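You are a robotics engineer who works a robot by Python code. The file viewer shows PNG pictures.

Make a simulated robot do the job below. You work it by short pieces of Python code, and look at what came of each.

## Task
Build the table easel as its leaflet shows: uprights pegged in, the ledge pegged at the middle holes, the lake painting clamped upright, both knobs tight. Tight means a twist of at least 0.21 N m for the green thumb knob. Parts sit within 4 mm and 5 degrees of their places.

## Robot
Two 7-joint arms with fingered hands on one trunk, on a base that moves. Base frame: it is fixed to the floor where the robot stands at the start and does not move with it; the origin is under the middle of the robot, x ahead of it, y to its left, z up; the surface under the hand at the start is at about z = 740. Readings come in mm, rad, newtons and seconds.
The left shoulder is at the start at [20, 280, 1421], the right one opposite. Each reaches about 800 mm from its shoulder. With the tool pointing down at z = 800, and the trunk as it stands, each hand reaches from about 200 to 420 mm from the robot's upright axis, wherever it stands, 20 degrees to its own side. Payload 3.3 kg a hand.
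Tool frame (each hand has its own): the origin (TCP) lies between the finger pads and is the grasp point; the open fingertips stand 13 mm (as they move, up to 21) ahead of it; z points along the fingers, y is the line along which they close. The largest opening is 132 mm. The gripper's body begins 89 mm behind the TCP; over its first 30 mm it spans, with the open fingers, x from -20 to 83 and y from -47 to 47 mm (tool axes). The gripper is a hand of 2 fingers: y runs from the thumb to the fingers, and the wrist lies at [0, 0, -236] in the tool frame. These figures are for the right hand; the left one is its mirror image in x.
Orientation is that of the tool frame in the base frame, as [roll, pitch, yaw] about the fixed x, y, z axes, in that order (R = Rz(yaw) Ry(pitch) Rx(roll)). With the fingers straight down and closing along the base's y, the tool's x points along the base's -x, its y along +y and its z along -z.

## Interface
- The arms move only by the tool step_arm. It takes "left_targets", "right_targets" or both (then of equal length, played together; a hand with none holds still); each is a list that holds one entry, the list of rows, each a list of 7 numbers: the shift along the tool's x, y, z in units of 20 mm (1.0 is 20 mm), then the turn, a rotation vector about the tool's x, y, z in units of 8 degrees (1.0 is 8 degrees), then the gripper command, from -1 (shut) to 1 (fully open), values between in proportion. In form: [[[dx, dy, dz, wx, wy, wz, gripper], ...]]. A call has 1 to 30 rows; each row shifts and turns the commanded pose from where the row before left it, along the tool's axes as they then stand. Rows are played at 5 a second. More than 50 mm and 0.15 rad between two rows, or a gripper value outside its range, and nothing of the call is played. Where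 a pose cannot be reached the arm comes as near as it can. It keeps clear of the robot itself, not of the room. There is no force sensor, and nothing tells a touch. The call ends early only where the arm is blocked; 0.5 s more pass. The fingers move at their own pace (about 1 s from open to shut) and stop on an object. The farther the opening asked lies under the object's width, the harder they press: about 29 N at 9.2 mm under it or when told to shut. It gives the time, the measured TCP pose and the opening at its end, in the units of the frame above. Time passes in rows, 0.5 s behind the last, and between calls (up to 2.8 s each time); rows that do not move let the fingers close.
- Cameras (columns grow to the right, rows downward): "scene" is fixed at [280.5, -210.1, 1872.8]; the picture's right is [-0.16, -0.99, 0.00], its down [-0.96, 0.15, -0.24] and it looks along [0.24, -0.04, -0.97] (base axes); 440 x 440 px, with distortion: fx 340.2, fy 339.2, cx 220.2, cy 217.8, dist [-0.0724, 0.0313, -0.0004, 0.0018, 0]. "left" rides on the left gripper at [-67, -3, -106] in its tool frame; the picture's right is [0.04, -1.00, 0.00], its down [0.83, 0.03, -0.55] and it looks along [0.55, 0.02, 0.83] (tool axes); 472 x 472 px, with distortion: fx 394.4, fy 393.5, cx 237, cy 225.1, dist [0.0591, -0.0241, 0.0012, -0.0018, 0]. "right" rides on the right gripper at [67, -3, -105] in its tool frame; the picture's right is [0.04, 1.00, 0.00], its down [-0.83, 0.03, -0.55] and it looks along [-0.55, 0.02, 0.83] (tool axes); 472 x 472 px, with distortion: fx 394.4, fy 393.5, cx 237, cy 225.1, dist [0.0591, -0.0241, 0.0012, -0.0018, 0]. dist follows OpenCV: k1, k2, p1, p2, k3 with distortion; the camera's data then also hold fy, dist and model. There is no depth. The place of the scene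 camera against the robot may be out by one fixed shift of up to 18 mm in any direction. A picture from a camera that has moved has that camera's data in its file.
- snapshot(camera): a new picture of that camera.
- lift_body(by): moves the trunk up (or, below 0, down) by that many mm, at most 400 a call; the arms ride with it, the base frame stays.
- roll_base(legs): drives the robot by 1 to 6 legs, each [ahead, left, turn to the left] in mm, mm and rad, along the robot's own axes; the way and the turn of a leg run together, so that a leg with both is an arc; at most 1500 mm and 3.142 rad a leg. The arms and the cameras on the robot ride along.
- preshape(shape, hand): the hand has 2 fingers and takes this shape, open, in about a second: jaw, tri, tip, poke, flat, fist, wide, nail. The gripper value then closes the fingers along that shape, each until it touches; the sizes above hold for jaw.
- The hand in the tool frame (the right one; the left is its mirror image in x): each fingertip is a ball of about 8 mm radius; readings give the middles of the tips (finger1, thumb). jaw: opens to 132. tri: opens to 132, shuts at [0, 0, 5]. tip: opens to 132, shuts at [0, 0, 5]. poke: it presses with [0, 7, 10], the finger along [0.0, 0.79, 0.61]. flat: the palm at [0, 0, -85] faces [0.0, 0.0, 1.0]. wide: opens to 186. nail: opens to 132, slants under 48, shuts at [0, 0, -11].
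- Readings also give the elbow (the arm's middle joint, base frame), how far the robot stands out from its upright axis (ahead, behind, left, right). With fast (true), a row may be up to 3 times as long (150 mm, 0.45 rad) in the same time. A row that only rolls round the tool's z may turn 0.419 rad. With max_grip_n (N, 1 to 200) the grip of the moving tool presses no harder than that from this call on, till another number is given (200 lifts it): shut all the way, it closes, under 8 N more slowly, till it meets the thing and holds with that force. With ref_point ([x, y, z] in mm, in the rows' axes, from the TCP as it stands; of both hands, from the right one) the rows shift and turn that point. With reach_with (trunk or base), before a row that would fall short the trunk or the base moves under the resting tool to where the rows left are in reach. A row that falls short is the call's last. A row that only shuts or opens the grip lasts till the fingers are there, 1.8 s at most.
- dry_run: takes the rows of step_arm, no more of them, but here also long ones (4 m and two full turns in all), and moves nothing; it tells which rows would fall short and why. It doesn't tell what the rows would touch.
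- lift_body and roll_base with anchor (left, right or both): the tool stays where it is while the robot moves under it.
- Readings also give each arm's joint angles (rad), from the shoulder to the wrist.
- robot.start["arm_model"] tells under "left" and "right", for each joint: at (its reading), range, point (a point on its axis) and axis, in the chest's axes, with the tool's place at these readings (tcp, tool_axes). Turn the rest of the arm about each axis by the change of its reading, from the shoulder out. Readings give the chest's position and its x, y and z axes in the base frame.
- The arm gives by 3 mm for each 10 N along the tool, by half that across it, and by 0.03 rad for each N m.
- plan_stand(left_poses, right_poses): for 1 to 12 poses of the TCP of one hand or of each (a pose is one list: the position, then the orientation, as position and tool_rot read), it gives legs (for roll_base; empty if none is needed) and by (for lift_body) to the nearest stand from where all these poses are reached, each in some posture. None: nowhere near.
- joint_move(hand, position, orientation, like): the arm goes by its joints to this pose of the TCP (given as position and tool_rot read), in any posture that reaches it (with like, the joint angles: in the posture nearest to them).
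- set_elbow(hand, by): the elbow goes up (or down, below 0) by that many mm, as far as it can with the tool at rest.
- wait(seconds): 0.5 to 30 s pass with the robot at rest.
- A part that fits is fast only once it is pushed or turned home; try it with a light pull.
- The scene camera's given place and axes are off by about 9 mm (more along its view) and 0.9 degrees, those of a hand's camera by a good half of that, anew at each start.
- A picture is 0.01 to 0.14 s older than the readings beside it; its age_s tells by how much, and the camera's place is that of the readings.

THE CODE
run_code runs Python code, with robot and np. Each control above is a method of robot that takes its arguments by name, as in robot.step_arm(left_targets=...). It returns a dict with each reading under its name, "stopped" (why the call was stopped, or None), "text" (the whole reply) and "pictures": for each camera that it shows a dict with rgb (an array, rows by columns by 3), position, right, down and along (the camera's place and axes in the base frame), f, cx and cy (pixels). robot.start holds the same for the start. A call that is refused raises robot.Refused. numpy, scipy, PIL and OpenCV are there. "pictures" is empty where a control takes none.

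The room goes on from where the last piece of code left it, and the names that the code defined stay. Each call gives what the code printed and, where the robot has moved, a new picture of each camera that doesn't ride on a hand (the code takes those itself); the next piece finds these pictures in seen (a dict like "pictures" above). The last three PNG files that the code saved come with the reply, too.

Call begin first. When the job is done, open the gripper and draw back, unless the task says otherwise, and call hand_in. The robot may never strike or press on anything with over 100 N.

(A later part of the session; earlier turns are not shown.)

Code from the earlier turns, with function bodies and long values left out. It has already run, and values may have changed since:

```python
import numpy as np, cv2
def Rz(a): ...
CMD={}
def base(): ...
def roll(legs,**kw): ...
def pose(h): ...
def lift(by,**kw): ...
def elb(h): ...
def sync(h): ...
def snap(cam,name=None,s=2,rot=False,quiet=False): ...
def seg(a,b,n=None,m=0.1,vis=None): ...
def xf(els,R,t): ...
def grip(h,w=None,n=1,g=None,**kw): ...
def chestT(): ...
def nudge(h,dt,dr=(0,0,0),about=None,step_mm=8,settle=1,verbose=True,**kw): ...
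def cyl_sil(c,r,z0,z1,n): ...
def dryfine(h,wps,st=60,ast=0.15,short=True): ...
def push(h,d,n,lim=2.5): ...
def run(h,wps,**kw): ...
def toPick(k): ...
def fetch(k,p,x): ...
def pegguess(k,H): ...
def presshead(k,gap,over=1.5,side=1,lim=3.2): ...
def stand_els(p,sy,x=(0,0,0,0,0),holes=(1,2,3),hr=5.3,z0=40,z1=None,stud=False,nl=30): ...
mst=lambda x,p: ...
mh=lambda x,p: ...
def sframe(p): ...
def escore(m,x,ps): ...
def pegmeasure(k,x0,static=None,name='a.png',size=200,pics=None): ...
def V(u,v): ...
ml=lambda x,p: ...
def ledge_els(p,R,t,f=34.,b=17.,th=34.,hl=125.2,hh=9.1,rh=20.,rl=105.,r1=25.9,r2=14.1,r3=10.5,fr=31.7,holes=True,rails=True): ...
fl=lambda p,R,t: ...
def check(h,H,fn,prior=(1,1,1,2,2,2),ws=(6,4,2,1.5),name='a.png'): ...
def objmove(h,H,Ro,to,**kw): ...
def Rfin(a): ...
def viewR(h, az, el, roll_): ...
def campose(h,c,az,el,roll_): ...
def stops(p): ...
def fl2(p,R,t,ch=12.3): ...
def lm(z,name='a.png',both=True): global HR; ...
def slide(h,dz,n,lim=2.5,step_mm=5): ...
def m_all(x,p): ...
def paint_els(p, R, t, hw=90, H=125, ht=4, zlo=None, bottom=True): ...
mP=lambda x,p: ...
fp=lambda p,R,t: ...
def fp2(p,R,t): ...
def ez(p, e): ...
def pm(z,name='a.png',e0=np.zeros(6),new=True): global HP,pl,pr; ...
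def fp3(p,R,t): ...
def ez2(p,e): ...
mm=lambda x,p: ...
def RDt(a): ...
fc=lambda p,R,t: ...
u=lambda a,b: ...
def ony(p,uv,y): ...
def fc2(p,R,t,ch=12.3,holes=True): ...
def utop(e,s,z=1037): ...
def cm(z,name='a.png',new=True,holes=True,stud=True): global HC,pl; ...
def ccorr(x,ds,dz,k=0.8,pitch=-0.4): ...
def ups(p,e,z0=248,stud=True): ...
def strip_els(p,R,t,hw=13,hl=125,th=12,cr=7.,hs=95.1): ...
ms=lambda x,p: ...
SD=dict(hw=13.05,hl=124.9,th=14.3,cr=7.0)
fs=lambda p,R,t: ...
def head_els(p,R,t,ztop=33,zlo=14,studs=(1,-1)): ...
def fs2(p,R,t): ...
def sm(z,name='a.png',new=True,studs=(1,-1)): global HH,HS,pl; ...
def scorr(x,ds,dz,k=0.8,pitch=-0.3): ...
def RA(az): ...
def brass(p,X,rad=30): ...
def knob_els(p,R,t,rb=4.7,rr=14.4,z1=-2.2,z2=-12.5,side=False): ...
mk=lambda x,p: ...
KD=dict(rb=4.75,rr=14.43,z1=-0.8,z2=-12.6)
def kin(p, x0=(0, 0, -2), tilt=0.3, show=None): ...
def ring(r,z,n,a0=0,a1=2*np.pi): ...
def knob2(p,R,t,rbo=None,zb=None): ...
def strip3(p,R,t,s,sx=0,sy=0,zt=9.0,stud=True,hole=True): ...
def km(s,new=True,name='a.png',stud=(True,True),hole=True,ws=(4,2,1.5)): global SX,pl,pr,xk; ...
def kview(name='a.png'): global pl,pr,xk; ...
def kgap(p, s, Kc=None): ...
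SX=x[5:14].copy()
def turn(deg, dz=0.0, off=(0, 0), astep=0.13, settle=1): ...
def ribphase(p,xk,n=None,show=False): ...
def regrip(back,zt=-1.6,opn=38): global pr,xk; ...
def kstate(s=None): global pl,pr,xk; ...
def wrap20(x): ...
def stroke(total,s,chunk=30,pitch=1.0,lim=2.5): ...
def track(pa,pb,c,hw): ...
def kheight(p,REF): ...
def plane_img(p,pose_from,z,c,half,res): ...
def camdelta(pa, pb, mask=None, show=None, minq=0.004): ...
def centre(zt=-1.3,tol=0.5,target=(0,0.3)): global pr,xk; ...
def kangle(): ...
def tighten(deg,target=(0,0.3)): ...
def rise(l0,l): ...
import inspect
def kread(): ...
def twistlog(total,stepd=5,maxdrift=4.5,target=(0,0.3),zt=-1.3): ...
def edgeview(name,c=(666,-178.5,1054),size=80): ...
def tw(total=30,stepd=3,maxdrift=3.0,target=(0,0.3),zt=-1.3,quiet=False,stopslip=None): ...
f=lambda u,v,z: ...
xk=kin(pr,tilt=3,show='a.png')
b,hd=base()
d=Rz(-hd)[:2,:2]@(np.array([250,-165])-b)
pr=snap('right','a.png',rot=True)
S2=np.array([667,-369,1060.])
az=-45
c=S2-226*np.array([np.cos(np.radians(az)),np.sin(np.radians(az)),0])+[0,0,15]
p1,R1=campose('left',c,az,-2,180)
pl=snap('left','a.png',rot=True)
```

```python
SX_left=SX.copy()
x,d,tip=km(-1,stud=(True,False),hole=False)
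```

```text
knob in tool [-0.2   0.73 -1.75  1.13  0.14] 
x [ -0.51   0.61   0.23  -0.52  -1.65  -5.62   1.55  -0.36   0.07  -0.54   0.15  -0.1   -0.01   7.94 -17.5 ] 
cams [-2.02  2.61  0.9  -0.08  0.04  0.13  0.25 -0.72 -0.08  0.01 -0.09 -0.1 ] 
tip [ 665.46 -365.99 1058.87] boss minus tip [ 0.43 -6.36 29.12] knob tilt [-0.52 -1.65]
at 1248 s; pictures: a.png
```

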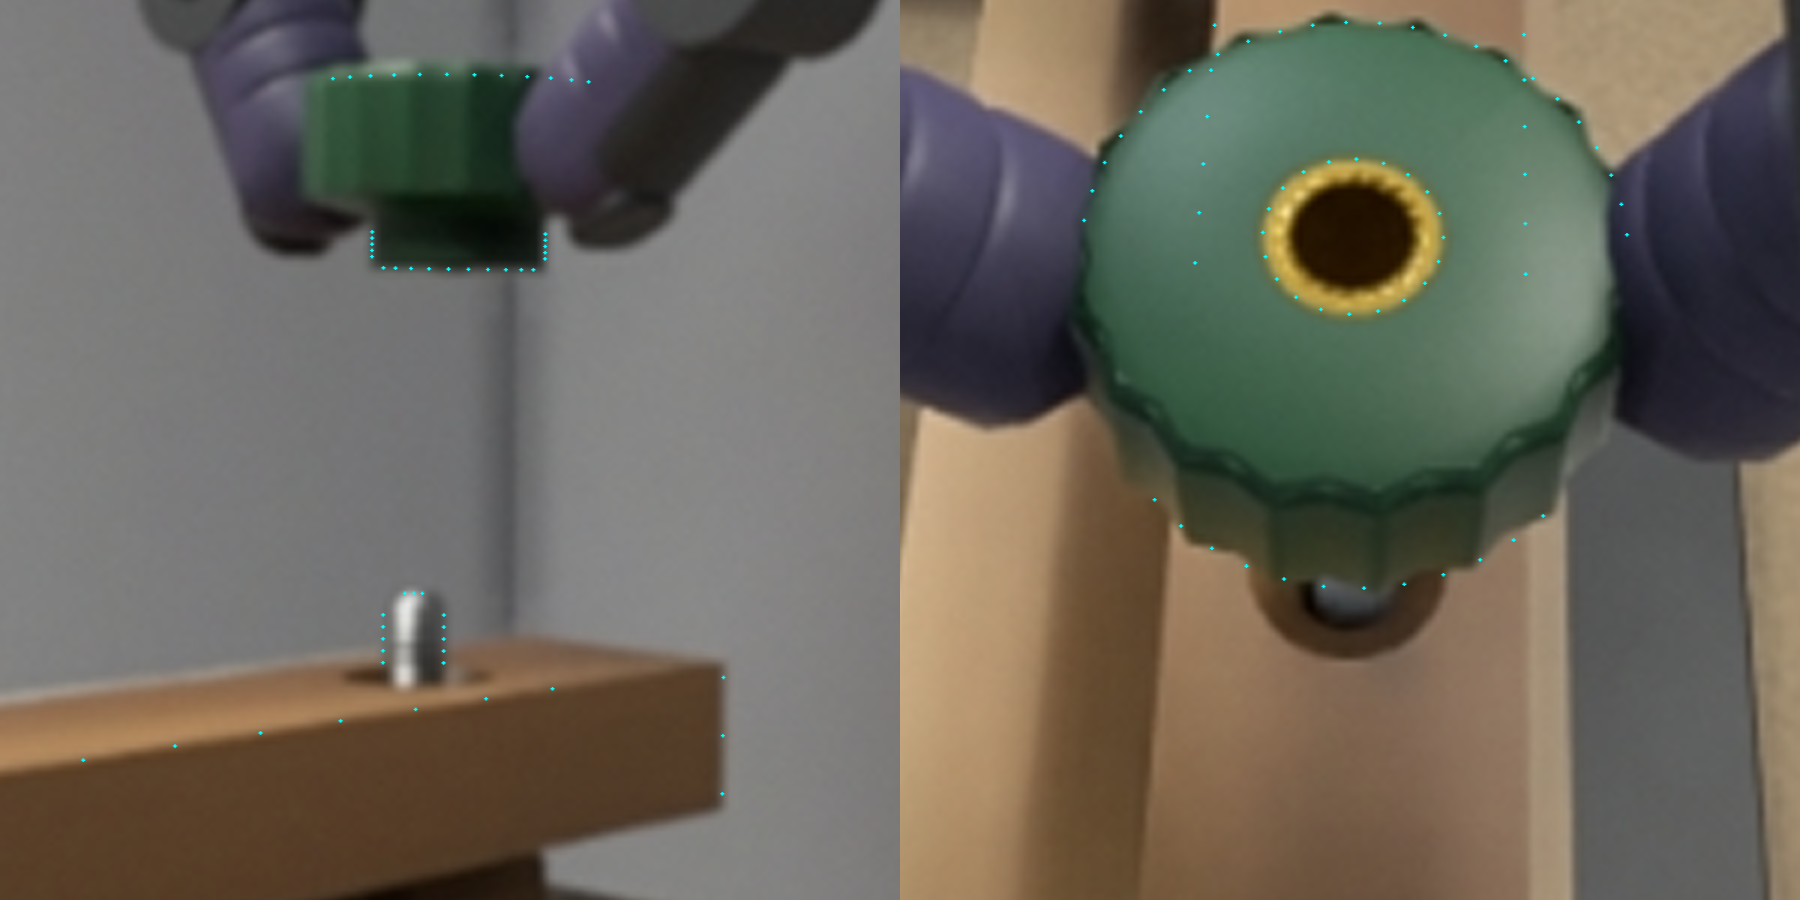

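```python
print(SD,KD)
strip3_left=strip3
def strip3(p,R,t,s,sx=0,sy=0,zt=9.0,stud=True,hole=True):
    if s>0: return strip3_left(p,R,t,s,sx,sy,zt,stud,hole)
    hw,hl,th=SD['hw'],SD['hl'],SD['th']; c=R.T@(p['position']-t); y0=s*95.1
    if p['cam']=='left':
        E=[seg([-hw,-hl,-th],[-hw,-hl,0],5),seg([-hw,-10,0],[-hw,-hl+1,0],24),seg([-hw,20,-th],[-hw,-70,-th],14),seg([-hw,-hl+12,-th],[-hw,-hl+1,-th],4),seg([-hw+1,-hl,0],[hw-3,-hl,0],5),seg([hw,-20,0],[hw,-70,0],8)]
    else:
        E=[seg([sg*hw,-hl+1,0],[sg*hw,y0-8,0],8) for sg in(-1,1)]+[seg([sg*hw,y0+70,0],[sg*hw,y0+150,0],10) for sg in(-1,1)]+[seg([-hw+1,-hl,0],[hw-1,-hl,0],10)]
        if hole:
            az=np.arctan2(c[1]-y0,c[0]); e=ring(7,0,12,az-1.5,az+1.5); E.append((e[0]+[0,y0,0],e[1],None))
    if stud:
        o=np.array([sx,y0+sy,0]); F=cyl_sil(c-o,2.5,1.5,zt-2,5); az=np.arctan2(c[1]-y0,c[0])
        if p['cam']=='left': F.append(seg(Rz(np.degrees(az))@[0,-1,zt],Rz(np.degrees(az))@[0,1,zt],3))
        E+=[(e[0]+o,e[1],e[2]) for e in F]
    return xf(E,R,t)
SX=x[5:14].copy()
x,d,tip=km(-1,new=False,stud=(True,False),hole=True)
src=inspect.getsource(km).replace("draw(m,xa,[pl,pr],name,s=6,crop=(tip+bot)/2,size=150,rot=True)","draw(m,xa,[pl,pr],name,s=KS[0],crop=(tip+bot)/2,size=KS[1],rot=True)")
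exec(src); KS=(4,230)
SX=x[5:14].copy()
x,d,tip=km(-1,new=False,stud=(True,False),hole=True)
```

```text
{'hw': 13.05, 'hl': 124.9, 'th': 14.3, 'cr': 7.0} {'rb': 4.75, 'rr': 14.43, 'z1': -0.8, 'z2': -12.6}
knob in tool [-0.2   0.73 -1.75  1.13  0.14] 
x [ -0.53   0.66   0.39  -0.47   0.01  -5.45   0.02  -0.45  -0.01  -0.4    0.13  -0.1   -0.03   7.96 -17.24] 
cams [-1.61  2.11  0.4  -0.01 -0.12  0.24  0.4  -0.93  0.62 -0.1   0.1  -0.24] 
tip [ 665.63 -367.53 1058.93] boss minus tip [-0.3  -4.76 29.21] knob tilt [-0.47  0.01]
knob in tool [-0.2   0.73 -1.75  1.13  0.14] 
x [ -0.51   0.55   0.4   -0.56  -0.06  -5.41  -0.08  -0.53  -0.04  -0.4    0.12  -0.07  -0.03   7.96 -17.28] 
cams [-1.59  2.23  0.49  0.01 -0.12  0.23  0.39 -0.87  0.65 -0.09  0.09 -0.23] 
tip [ 665.66 -367.62 1058.91] boss minus tip [-0.29 -4.81 29.24] knob tilt [-0.56 -0.06]
at 1248 s; pictures: a.png
```

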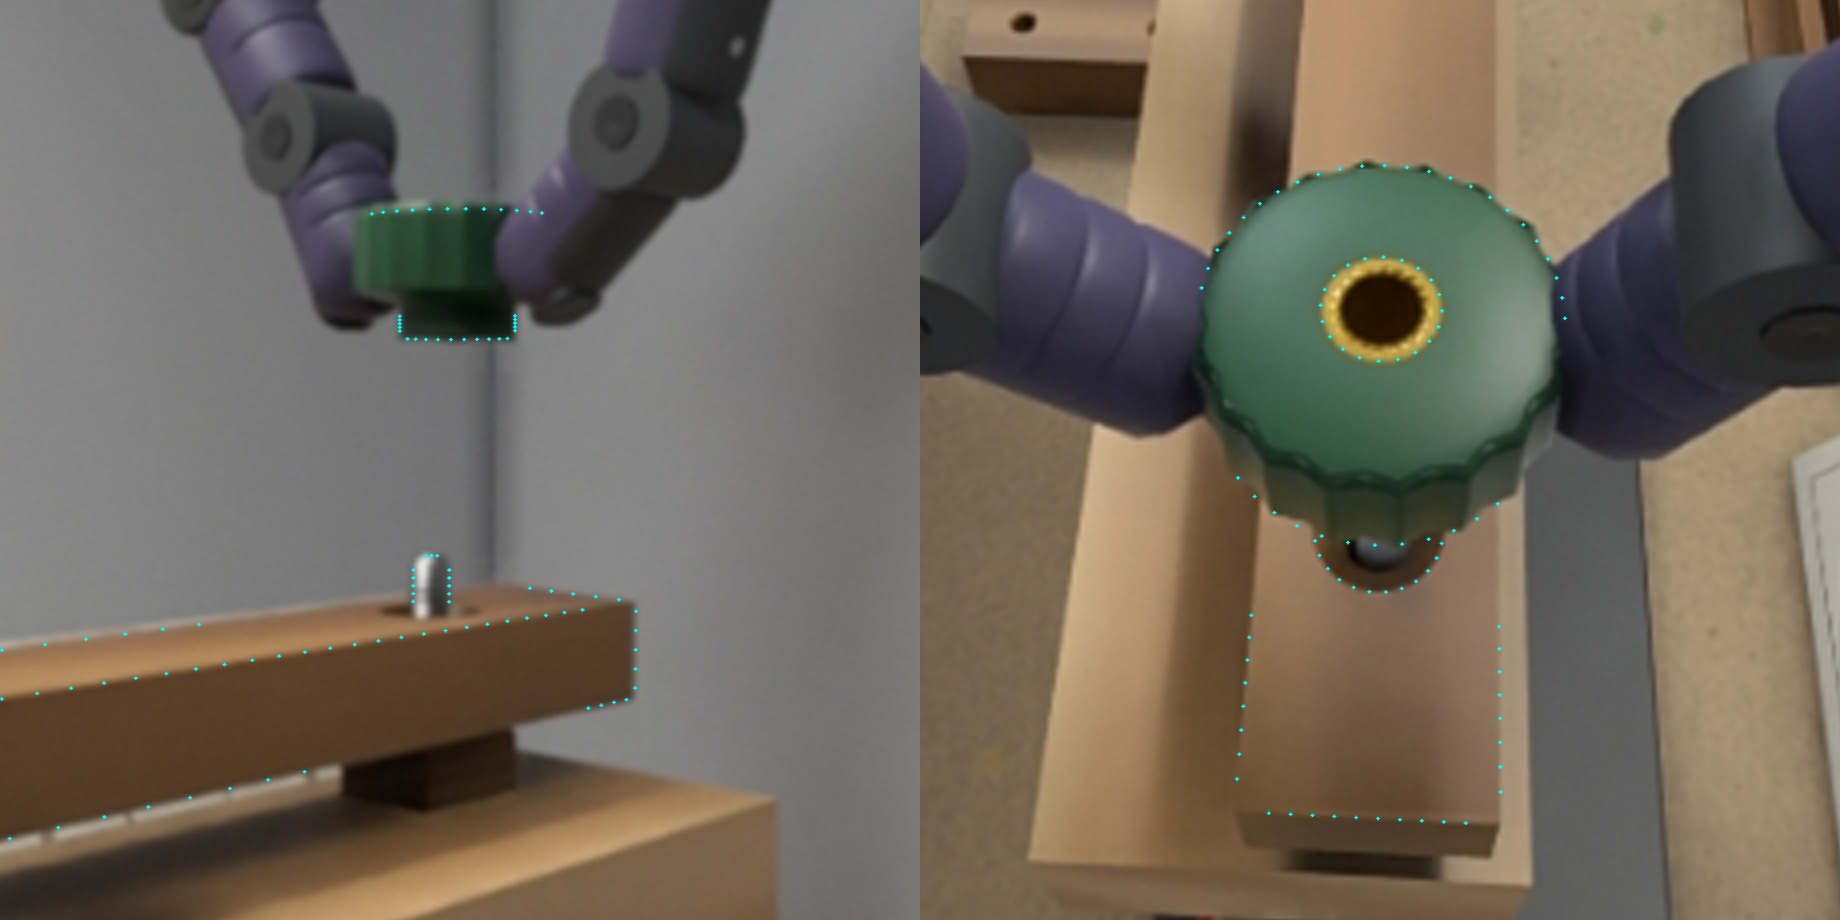

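```python
SX=x[5:14].copy()
nudge('right',[-d[0],-d[1],-20])
x,d,tip=km(-1,stud=(True,False),hole=False)
nudge('right',[-0.8*d[0],-0.8*d[1],3-d[2]],step_mm=4)
x,d,tip=km(-1,stud=(True,False),hole=False)
```

```text
right at [ 665.85 -364.71 1087.4 ] err [ 1.41  0.12 -2.79] [-0.07  0.18 -0.  ] gap 25.6 elb [ 557. -512. 1480.] t 1249.9
knob in tool [-0.23  0.75 -1.75  0.29 -0.36] 
x [ -0.38   0.11  -0.18  -0.36   0.04  -5.64   0.79   0.4   -0.06  -0.42   0.18  -0.17  -0.15   7.97 -17.63] 
cams [-1.12  1.24 -0.46  0.03 -0.06  0.25  0.21 -0.68  1.23 -0.    0.08 -0.24] 
tip [ 665.44 -366.88 1059.88] boss minus tip [-0.73  2.38 10.58] knob tilt [-0.36  0.04]
right at [ 667.6  -366.63 1078.6 ] err [ 0.25  0.13 -1.57] [-0.07  0.07 -0.12] gap 25.6 elb [ 557. -514. 1475.] t 1250.6
knob in tool [ 0.09  0.75 -2.29  0.43  0.23] 
x [ -0.44   0.33   0.15  -0.64   0.61  -5.64   0.53  -0.31   0.01  -0.44   0.21  -0.02   0.01   8.12 -17.54] 
cams [-1.32  1.7   0.32 -0.02 -0.04  0.25  0.26 -0.66  0.36  0.02  0.03 -0.22] 
tip [ 665.63 -366.98 1059.2 ] boss minus tip [0.59 0.38 3.34] knob tilt [-0.64  0.61]
at 1251 s; pictures: scene, a.png
```

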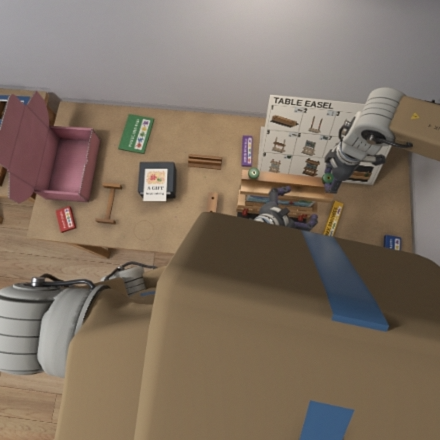

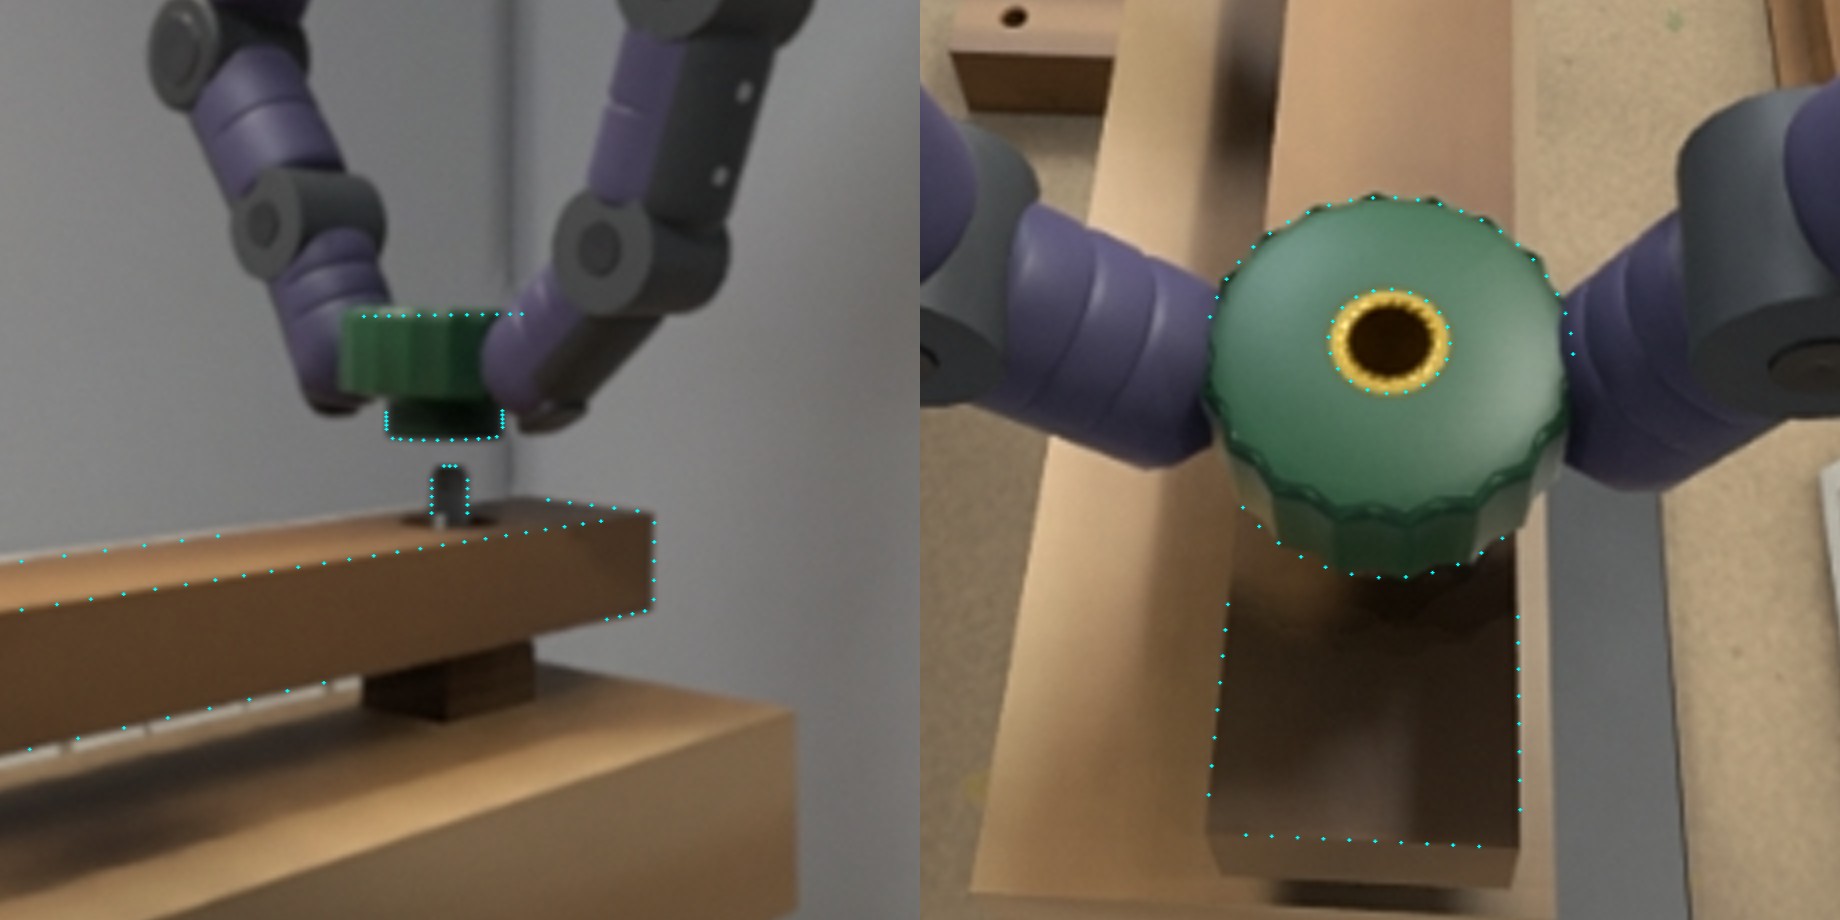

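```python
KS=(6,150)
for i in range(4):
    SX=x[5:14].copy()
    e=d-[0,0.25,0.3]
    if np.hypot(e[0],e[1])<0.3 and abs(e[2])<0.7: break
    nudge('right',-e*[0.8,0.8,0.7],step_mm=2)
    x,d,tip=km(-1,stud=(True,False),hole=False)
```

```text
right at [ 668.22 -365.43 1076.6 ] err [-0.83 -1.17 -1.7 ] [-0.07  0.07 -0.12] gap 25.6 elb [ 555. -514. 1472.] t 1251.4
knob in tool [-0.01  0.75 -2.1   0.26  0.03] 
x [ -0.73   0.09  -0.06  -0.41   0.78  -4.86   1.47   0.24  -0.01  -0.43   0.26   0.11   0.14   7.76 -17.19] 
cams [-2.05  0.84 -0.11  0.   -0.    0.18  0.5  -0.41  0.62  0.    0.   -0.24] 
tip [ 666.62 -365.91 1059.42] boss minus tip [-0.14  0.45  0.72] knob tilt [-0.41  0.78]
at 1251 s; pictures: scene, a.png
```

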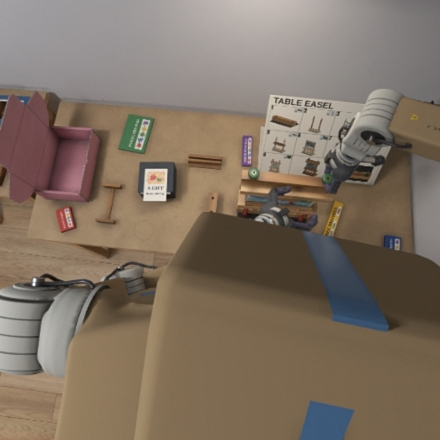

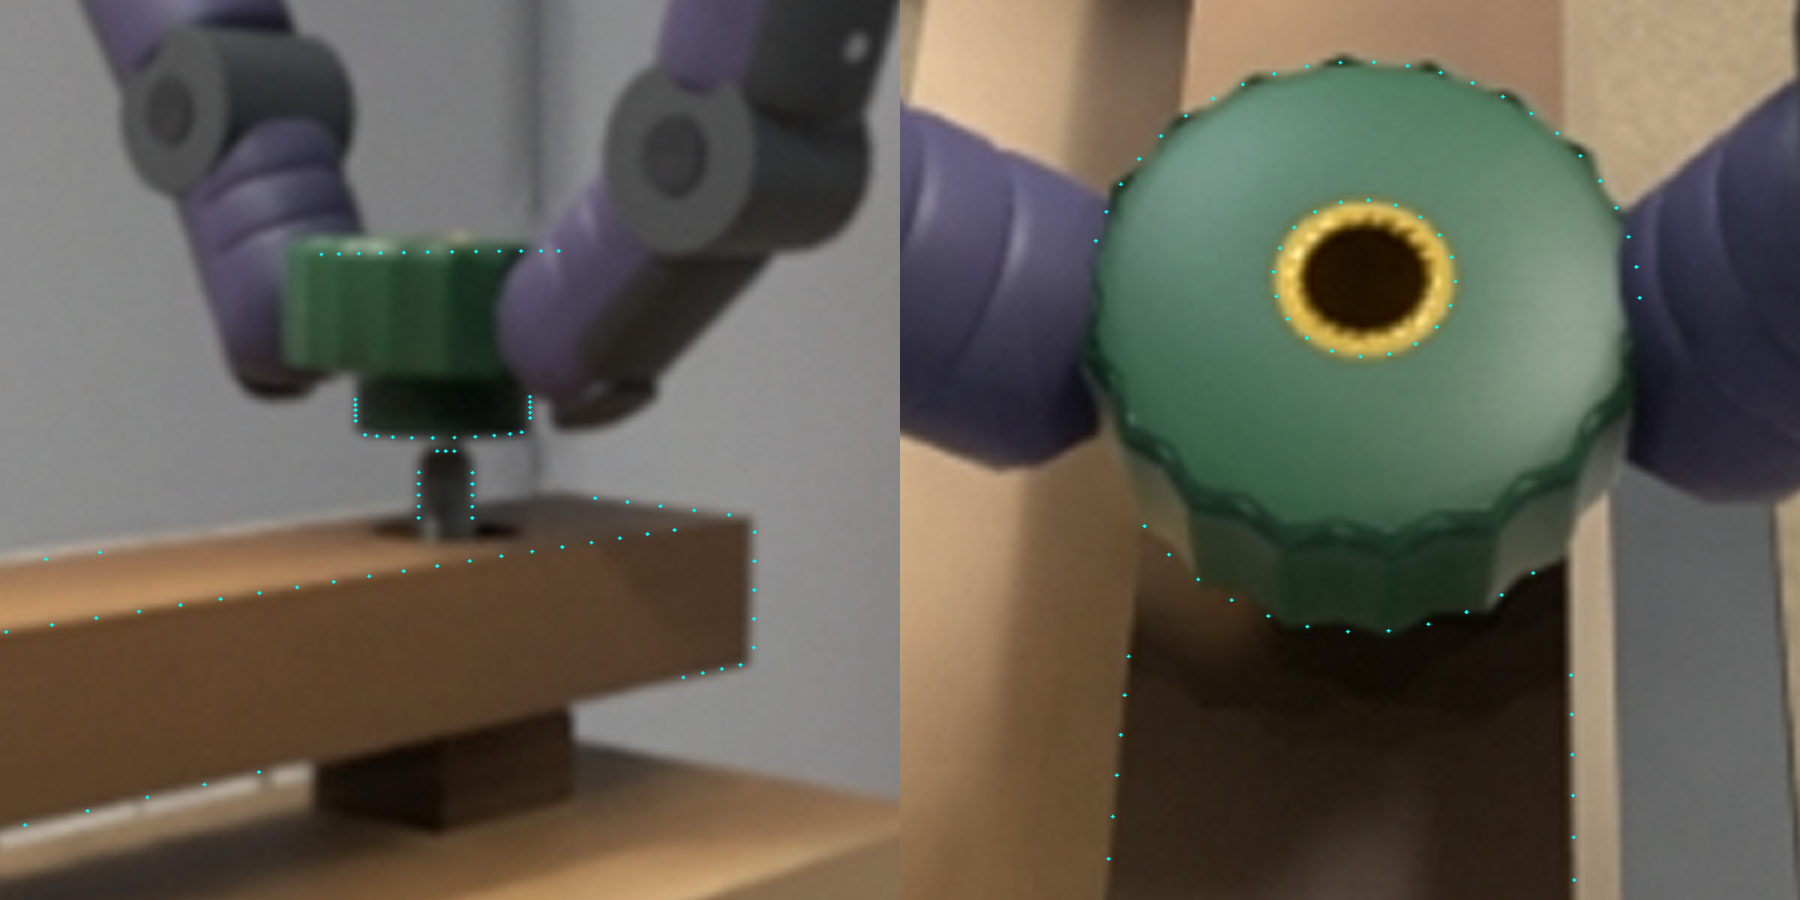

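```python
for i in range(3):
    SX=x[5:14].copy()
    nudge('right',[0,0,-1.5],step_mm=2)
    x,d,tip=km(-1,stud=(i==0,False),hole=False)
    if abs(xk[3])>2.5 or abs(xk[4])>2.5: break
```

```text
right at [ 667.86 -366.04 1074.9 ] err [-0.48 -0.56 -1.5 ] [-0.07  0.18 -0.  ] gap 25.6 elb [ 555. -513. 1472.] t 1251.9
knob in tool [ 0.03  0.76 -2.22  0.06 -0.14] 
x [ -0.59   0.36   0.27  -0.22   0.29  -5.2    0.99  -0.13  -0.01  -0.38   0.2    0.27   0.27   8.25 -17.  ] 
cams [-1.86  1.03  0.23  0.01 -0.02  0.21  0.34 -0.4  -0.01 -0.06  0.01 -0.26] 
tip [ 666.35 -366.25 1059.54] boss minus tip [ 0.06  0.46 -0.65] knob tilt [-0.22  0.29]
right at [ 669.02 -365.74 1073.3 ] err [-1.64 -0.87 -1.4 ] [-0.07  0.07 -0.  ] gap 25.6 elb [ 559. -512. 1474.] t 1252.4
knob in tool [ 0.01  0.76 -2.22  0.12 -0.04] 
x [ -0.57   0.09   0.2   -0.45   0.7   -4.35   1.16  -0.28  -0.03  -0.49   0.18   0.27   0.27   8.25 -17.15] 
cams [-1.74  0.67  0.14 -0.03 -0.01  0.15  0.39 -0.34  0.21 -0.01  0.   -0.21] 
tip [ 667.16 -366.08 1059.43] boss minus tip [ 0.31  0.28 -2.22] knob tilt [-0.45  0.7 ]
right at [ 667.82 -365.12 1071.6 ] err [-0.44 -1.48 -1.2 ] [-0.07  0.18 -0.  ] gap 25.6 elb [ 557. -513. 1469.] t 1253.1
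knob in tool [-0.04  0.77 -2.19  0.16  0.28] 
x [ -0.32   0.01   0.02  -0.84   0.6   -4.82   1.74  -0.08  -0.04  -0.36   0.22   0.27   0.27   8.25 -17.17] 
cams [-1.27  0.54  0.05 -0.04  0.01  0.16  0.15 -0.3   0.3   0.03  0.   -0.18] 
tip [ 666.76 -365.51 1059.64] boss minus tip [-0.22  0.17 -4.33] knob tilt [-0.84  0.6 ]
at 1253 s; pictures: scene, a.png
```

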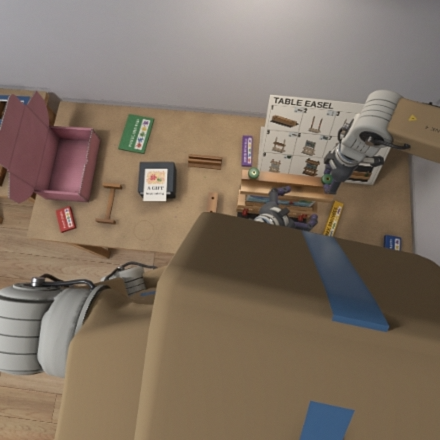

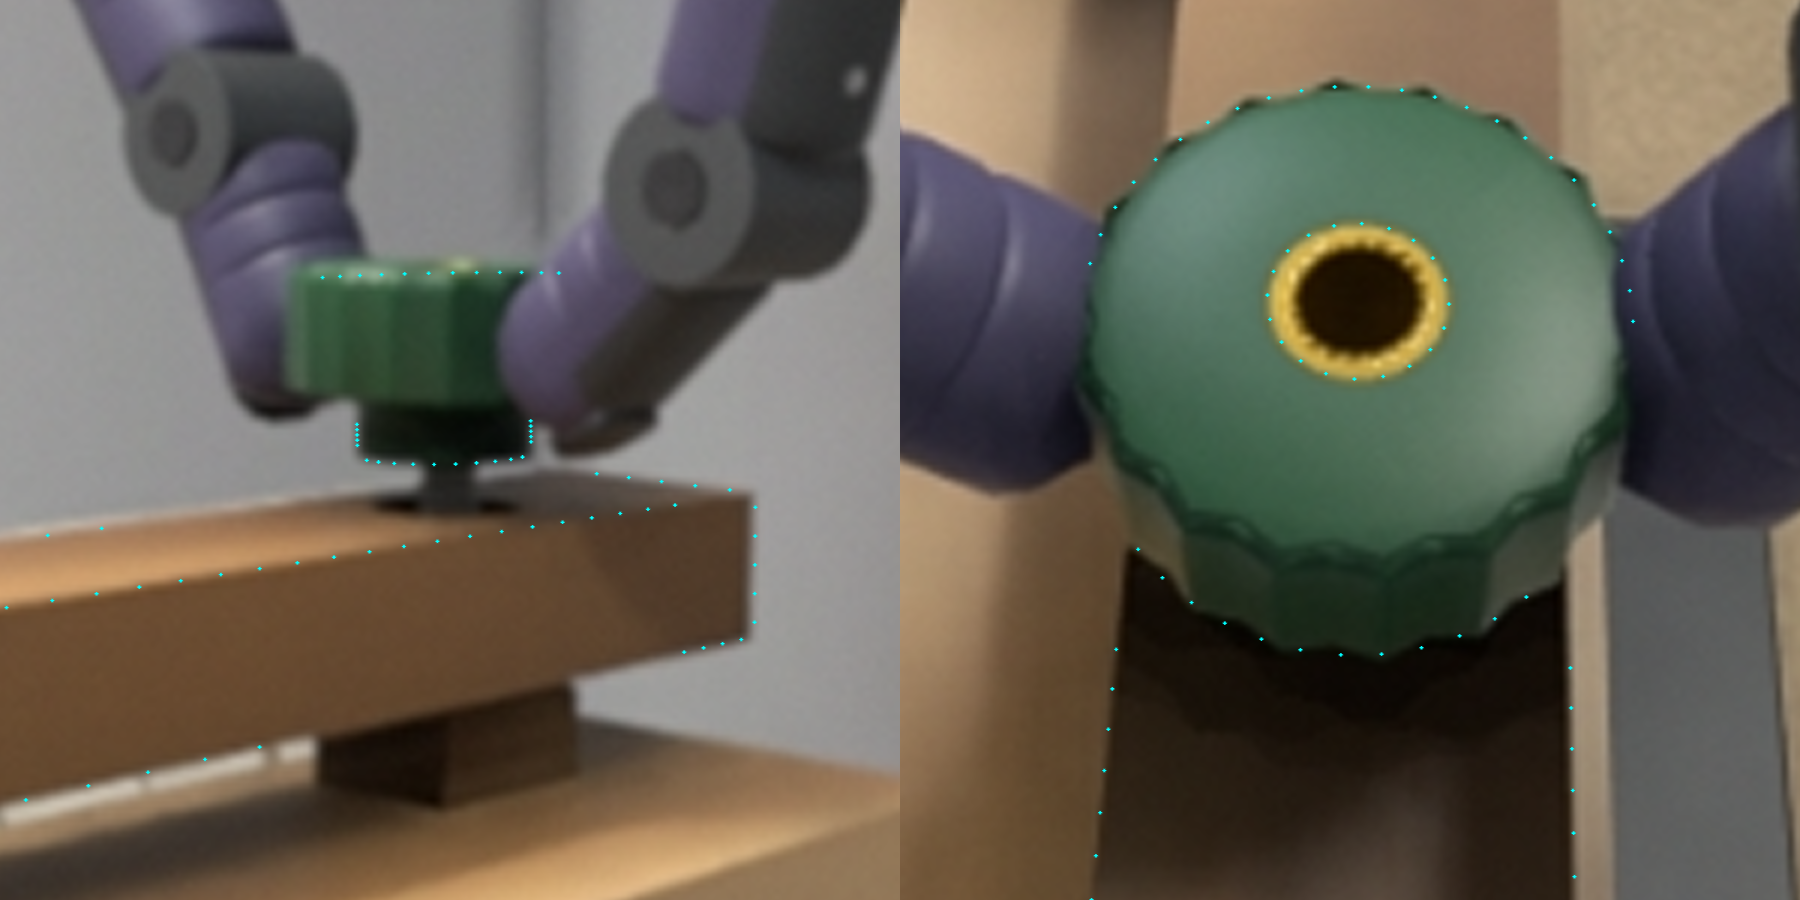

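```python
for i in range(2):
    SX=x[5:14].copy()
    nudge('right',[0,0,-1.3],step_mm=2)
    x,d,tip=km(-1,stud=(False,False),hole=False)
    print('gap',kgap(pl,-1))
    if abs(xk[3])>2.5 or abs(xk[4])>2.5: break
```

```text
right at [ 666.72 -365.62 1069.6 ] err [ 0.67 -0.98 -0.5 ] [-0.07  0.18 -0.  ] gap 25.6 elb [ 557. -513. 1469.] t 1253.6
knob in tool [-0.12  0.74 -2.01  0.16  0.38] 
x [ -0.31   0.14   0.63  -0.93   0.58  -5.14   1.45  -0.9    0.01  -0.45   0.18   0.27   0.27   8.25 -17.06] 
cams [-1.15  0.76  0.75 -0.06 -0.03  0.17  0.1  -0.44 -0.08  0.    0.   -0.2 ] 
tip [ 666.36 -365.79 1058.74] boss minus tip [-0.89  0.13 -5.  ] knob tilt [-0.93  0.58]
gap [ 0.79 -2.33  2.76]
right at [ 667.49 -365.42 1068.8 ] err [-0.1  -1.19 -1.  ] [-0.07  0.18 -0.  ] gap 25.7 elb [ 559. -512. 1468.] t 1254.1
knob in tool [ 0.03  0.73 -2.39  0.21  0.48] 
x [ -0.36   0.11   0.17  -1.3    1.6   -4.92   1.43  -0.79   0.07  -0.41   0.23   0.27   0.27   8.25 -17.48] 
cams [-1.22  0.43  0.75 -0.04  0.    0.16  0.27 -0.09 -0.09  0.03 -0.02 -0.19] 
tip [ 666.67 -365.82 1058.75] boss minus tip [-0.8   0.07 -5.89] knob tilt [-1.3  1.6]
gap [ 1.11 -2.71  2.5 ]
at 1254 s; pictures: scene, a.png
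```

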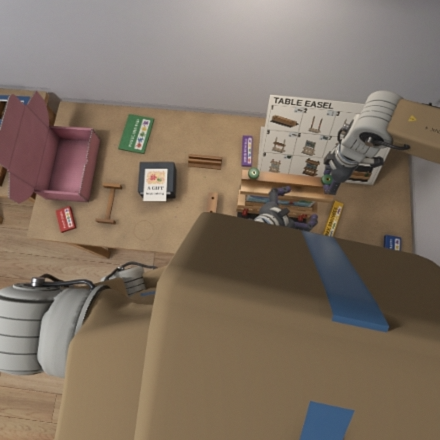

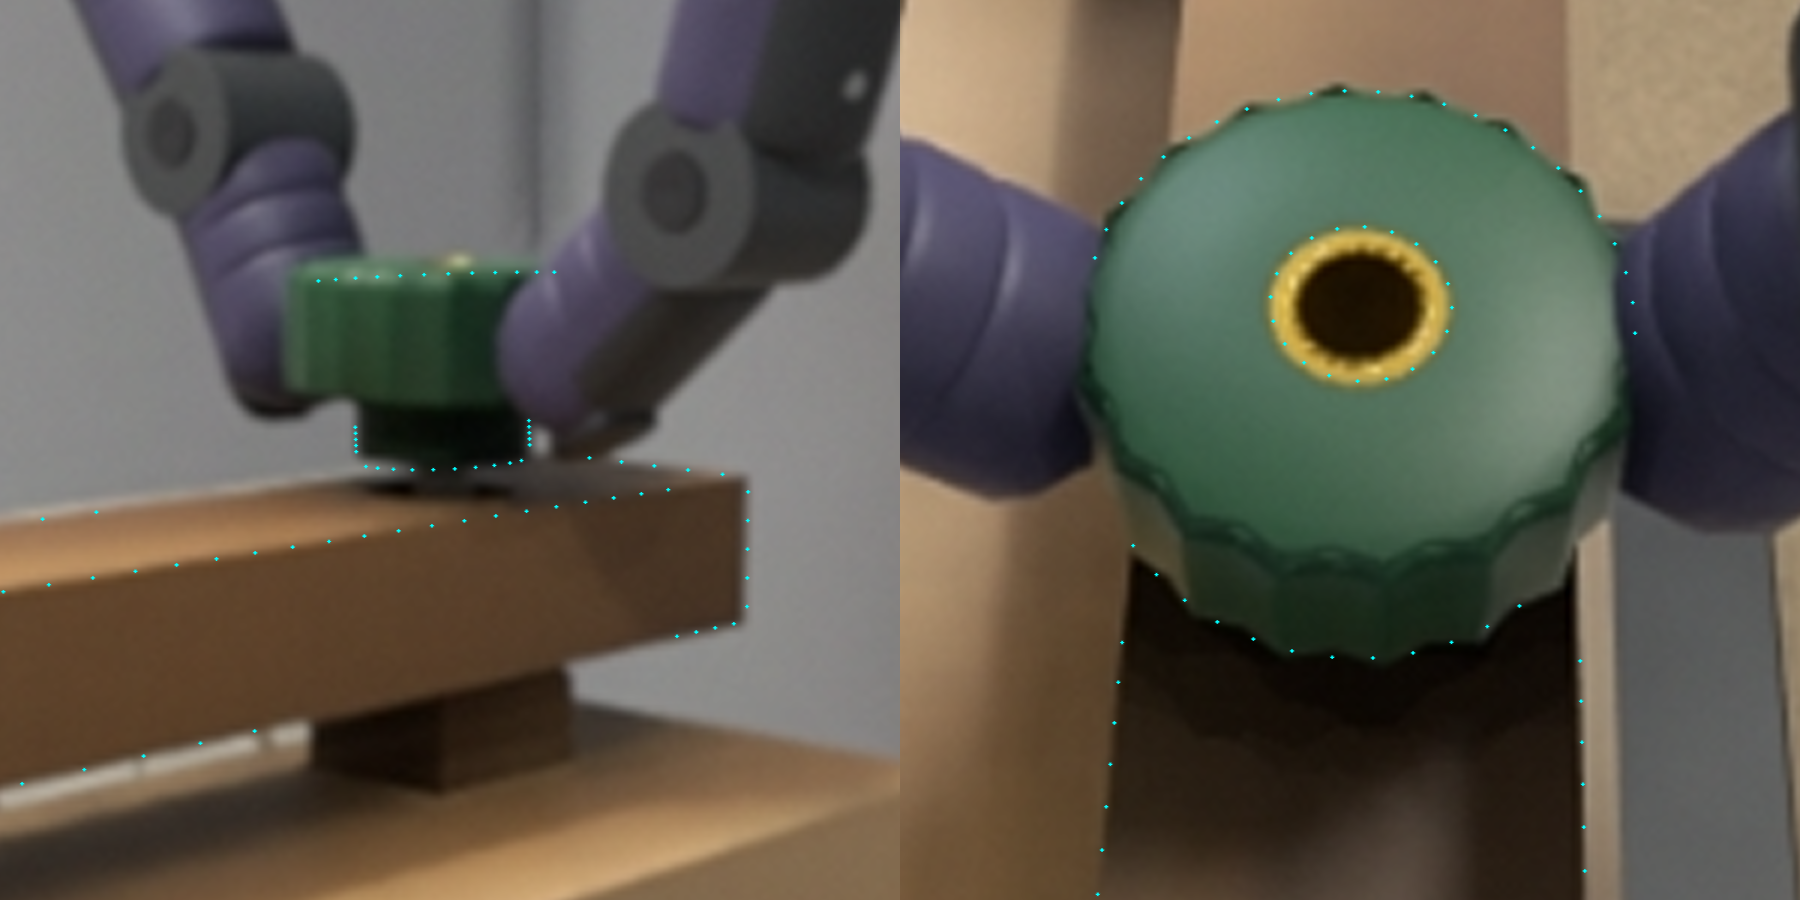

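```python
p0,R0=CMD['right']; print(dryfine('right',[(p0,Rz(-90)@R0),(p0,Rz(-179)@R0)]))
ok=stroke(180,-1,chunk=30); print(ok)
kview()
```

```text
[4, 8] every row is in reach
lag [-0.1  -1.19 -1.  ] ang [-0.07  0.18 -0.  ] knob [ 0.01  0.71 -2.35] ribs [-7.19 -7.03] open 25.7 j7 -0.363 
lag [ 0.4  -0.66 -2.68] ang [-0.27  0.03  0.08] knob [-0.15  0.6  -1.91] ribs [-8.6  -7.29] open 25.7 j7 0.11 
lag [ 0.3  -0.68 -2.37] ang [-0.19  0.11 -0.13] knob [ 0.12  0.53 -2.53] ribs [-8.87 -7.64] open 25.6 j7 0.602 
lag [ 0.43 -0.3  -1.35] ang [-0.4   0.02  0.19] knob [-0.08  0.43 -2.32] ribs [-7.2 -7.2] open 25.9 j7 1.114 
lag [-0.12 -0.08 -1.43] ang [-0.25  0.03 -0.13] knob [-0.    0.17 -2.33] ribs [-6.41 -7.61] open 25.9 j7 1.651 
lag [ 0.34  0.33 -1.52] ang [-0.24 -0.01  0.18] knob [ 0.13  0.12 -2.59] ribs [-6.05 -7.29] open 25.9 j7 2.162 
lag [ 0.33  0.49 -1.4 ] ang [-0.27 -0.07  0.09] knob [-0.31  0.12 -1.99] ribs [-6.05 -7.32] open 25.9 j7 2.665 gap to strip 0.37
True
tcp [ 666.09 -367.54 1068.7 ] lag [ 0.33  0.49 -1.4 ] [-0.27 -0.07  0.09] knob in tool [-0.29  0.11 -2.03 -0.82 -0.08] gap 25.9 j7 2.665
at 1263 s; pictures: scene, a.png
```

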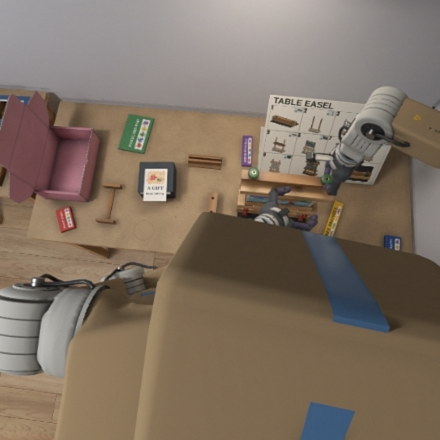

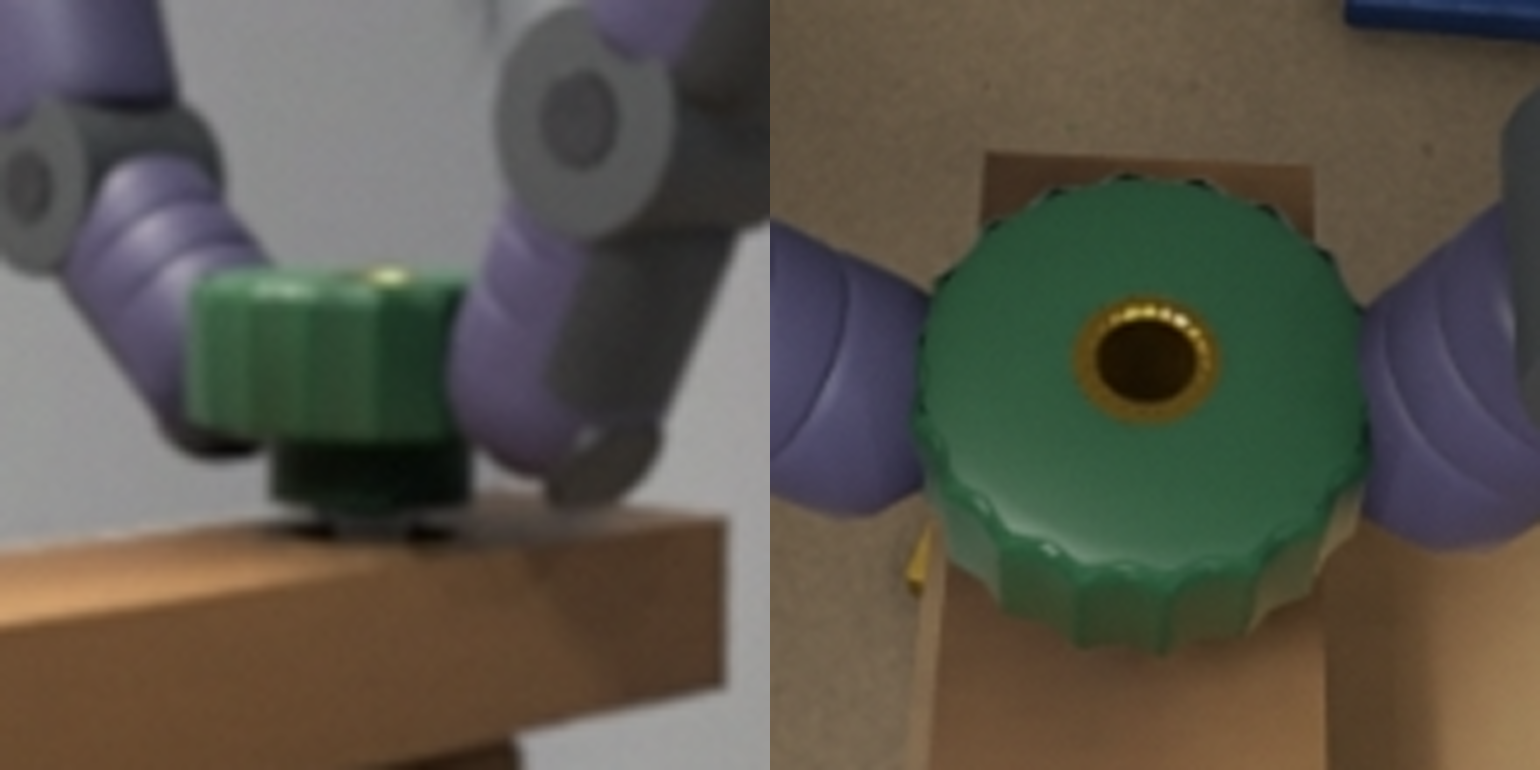

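```python
for k in range(2):
    regrip(270,zt=-1.4)
    ok=stroke(270,-1,chunk=45); print(ok)
    if not ok: break
kview()
```

```text
right gap 38.2 [[0.1, 27.3, 4.3], [-0.2, -27.7, 3.9]] pos [ 665.58 -367.58 1068.4 ]
  knob in tool [-2.37 -0.01 -1.07]
  knob in tool [-0.81  0.85 -1.14]
right gap 24.8 [[-0.3, 18.5, 4.2], [0.5, -19.1, 4.1]] pos [ 666.39 -365.19 1068.7 ]
  gripped [-0.53  0.1  -2.37 -0.12  1.19] [2.57 2.8 ] [1.712, 0.244, -2.231, 1.513, -0.949, 0.168, -1.862]
lag [-0.43 -0.69 -1.63] ang [-0.13 -0.07  0.1 ] knob [-0.6   0.09 -2.23] ribs [2.65 2.73] open 24.8 j7 -1.862 
lag [-0.5   1.04 -2.26] ang [-0.14 -0.04  0.19] knob [-0.39  0.17 -2.6 ] ribs [2.04 2.5 ] open 24.9 j7 -1.15 
lag [-0.44 -1.08 -2.18] ang [-0.19  0.07  0.23] knob [-0.54  0.28 -2.19] ribs [1.8  2.43] open 24.9 j7 -0.429 
lag [-1.22 -0.28 -3.11] ang [-0.17  0.18 -0.08] knob [-0.12  0.31 -2.6 ] ribs [1.12 2.58] open 24.9 j7 0.335 
lag [-0.94 -0.76 -2.63] ang [-0.11  0.13 -0.04] knob [-0.34  0.38 -2.13] ribs [2.66 2.61] open 24.9 j7 1.129 
lag [-1.21 -0.03 -2.36] ang [-0.35  0.21 -0.12] knob [-0.16  0.44 -2.49] ribs [3.08 3.13] open 24.8 j7 1.908 
lag [-1.03  0.39 -2.78] ang [-0.33  0.29  0.32] knob [-0.45  0.39 -1.65] ribs [3.77 2.58] open 24.7 j7 2.677 gap to strip 0.11
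True
right gap 37.4 [[0.4, 26.9, 5.0], [-0.1, -28.0, 5.7]] pos [ 665.2  -366.54 1069.9 ]
  knob in tool [-0.89  0.61 -1.13]
right gap 24.1 [[0.1, 20.7, 4.6], [-0.4, -17.8, 3.5]] pos [ 665.88 -364.81 1068.5 ]
  gripped [-1.49  1.41 -1.02 -0.3   0.61] [-7.5  -7.45] [1.709, 0.244, -2.218, 1.51, -0.965, 0.166, -1.862]
lag [ 0.04 -0.5  -2.18] ang [ 0.04 -0.02  0.33] knob [-1.46  1.41 -1.06] ribs [-7.51 -7.29] open 24.1 j7 -1.862 
lag [-0.42  1.2  -2.01] ang [-0.26  0.08  0.31] knob [-1.26  1.43 -1.56] ribs [-7.62 -7.21] open 24.1 j7 -1.155 
lag [-1.09  0.18 -1.93] ang [-0.36  0.3   0.17] knob [-1.32  1.52 -1.44] ribs [-7.81 -7.54] open 24.1 j7 -0.438 
lag [-1.14  1.09 -2.16] ang [-0.13 -0.19  0.15] knob [-0.89  1.5  -2.04] ribs [-7.9  -6.47] open 24.0 j7 0.333 
lag [-1.68 -0.48 -2.88] ang [-0.17  0.07  0.25] knob [-0.9   1.41 -2.11] ribs [-7.27 -6.91] open 24.1 j7 1.114 
lag [ 0.32  0.78 -2.21] ang [-0.27  0.13 -0.  ] knob [-1.45  1.4  -1.14] ribs [-6.1  -7.58] open 24.1 j7 1.92 
lag [-0.14  0.77 -1.83] ang [-0.21  0.4  -0.03] knob [-1.04  1.36 -1.75] ribs [-5.99 -7.13] open 24.1 j7 2.679 gap to strip -0.15
True
tcp [ 663.34 -366.93 1067.4 ] lag [-0.14  0.77 -1.83] [-0.21  0.4  -0.03] knob in tool [-1.07  1.35 -1.69 -0.76  0.4 ] gap 24.1 j7 2.679
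at 1299 s; pictures: scene, a.png
```

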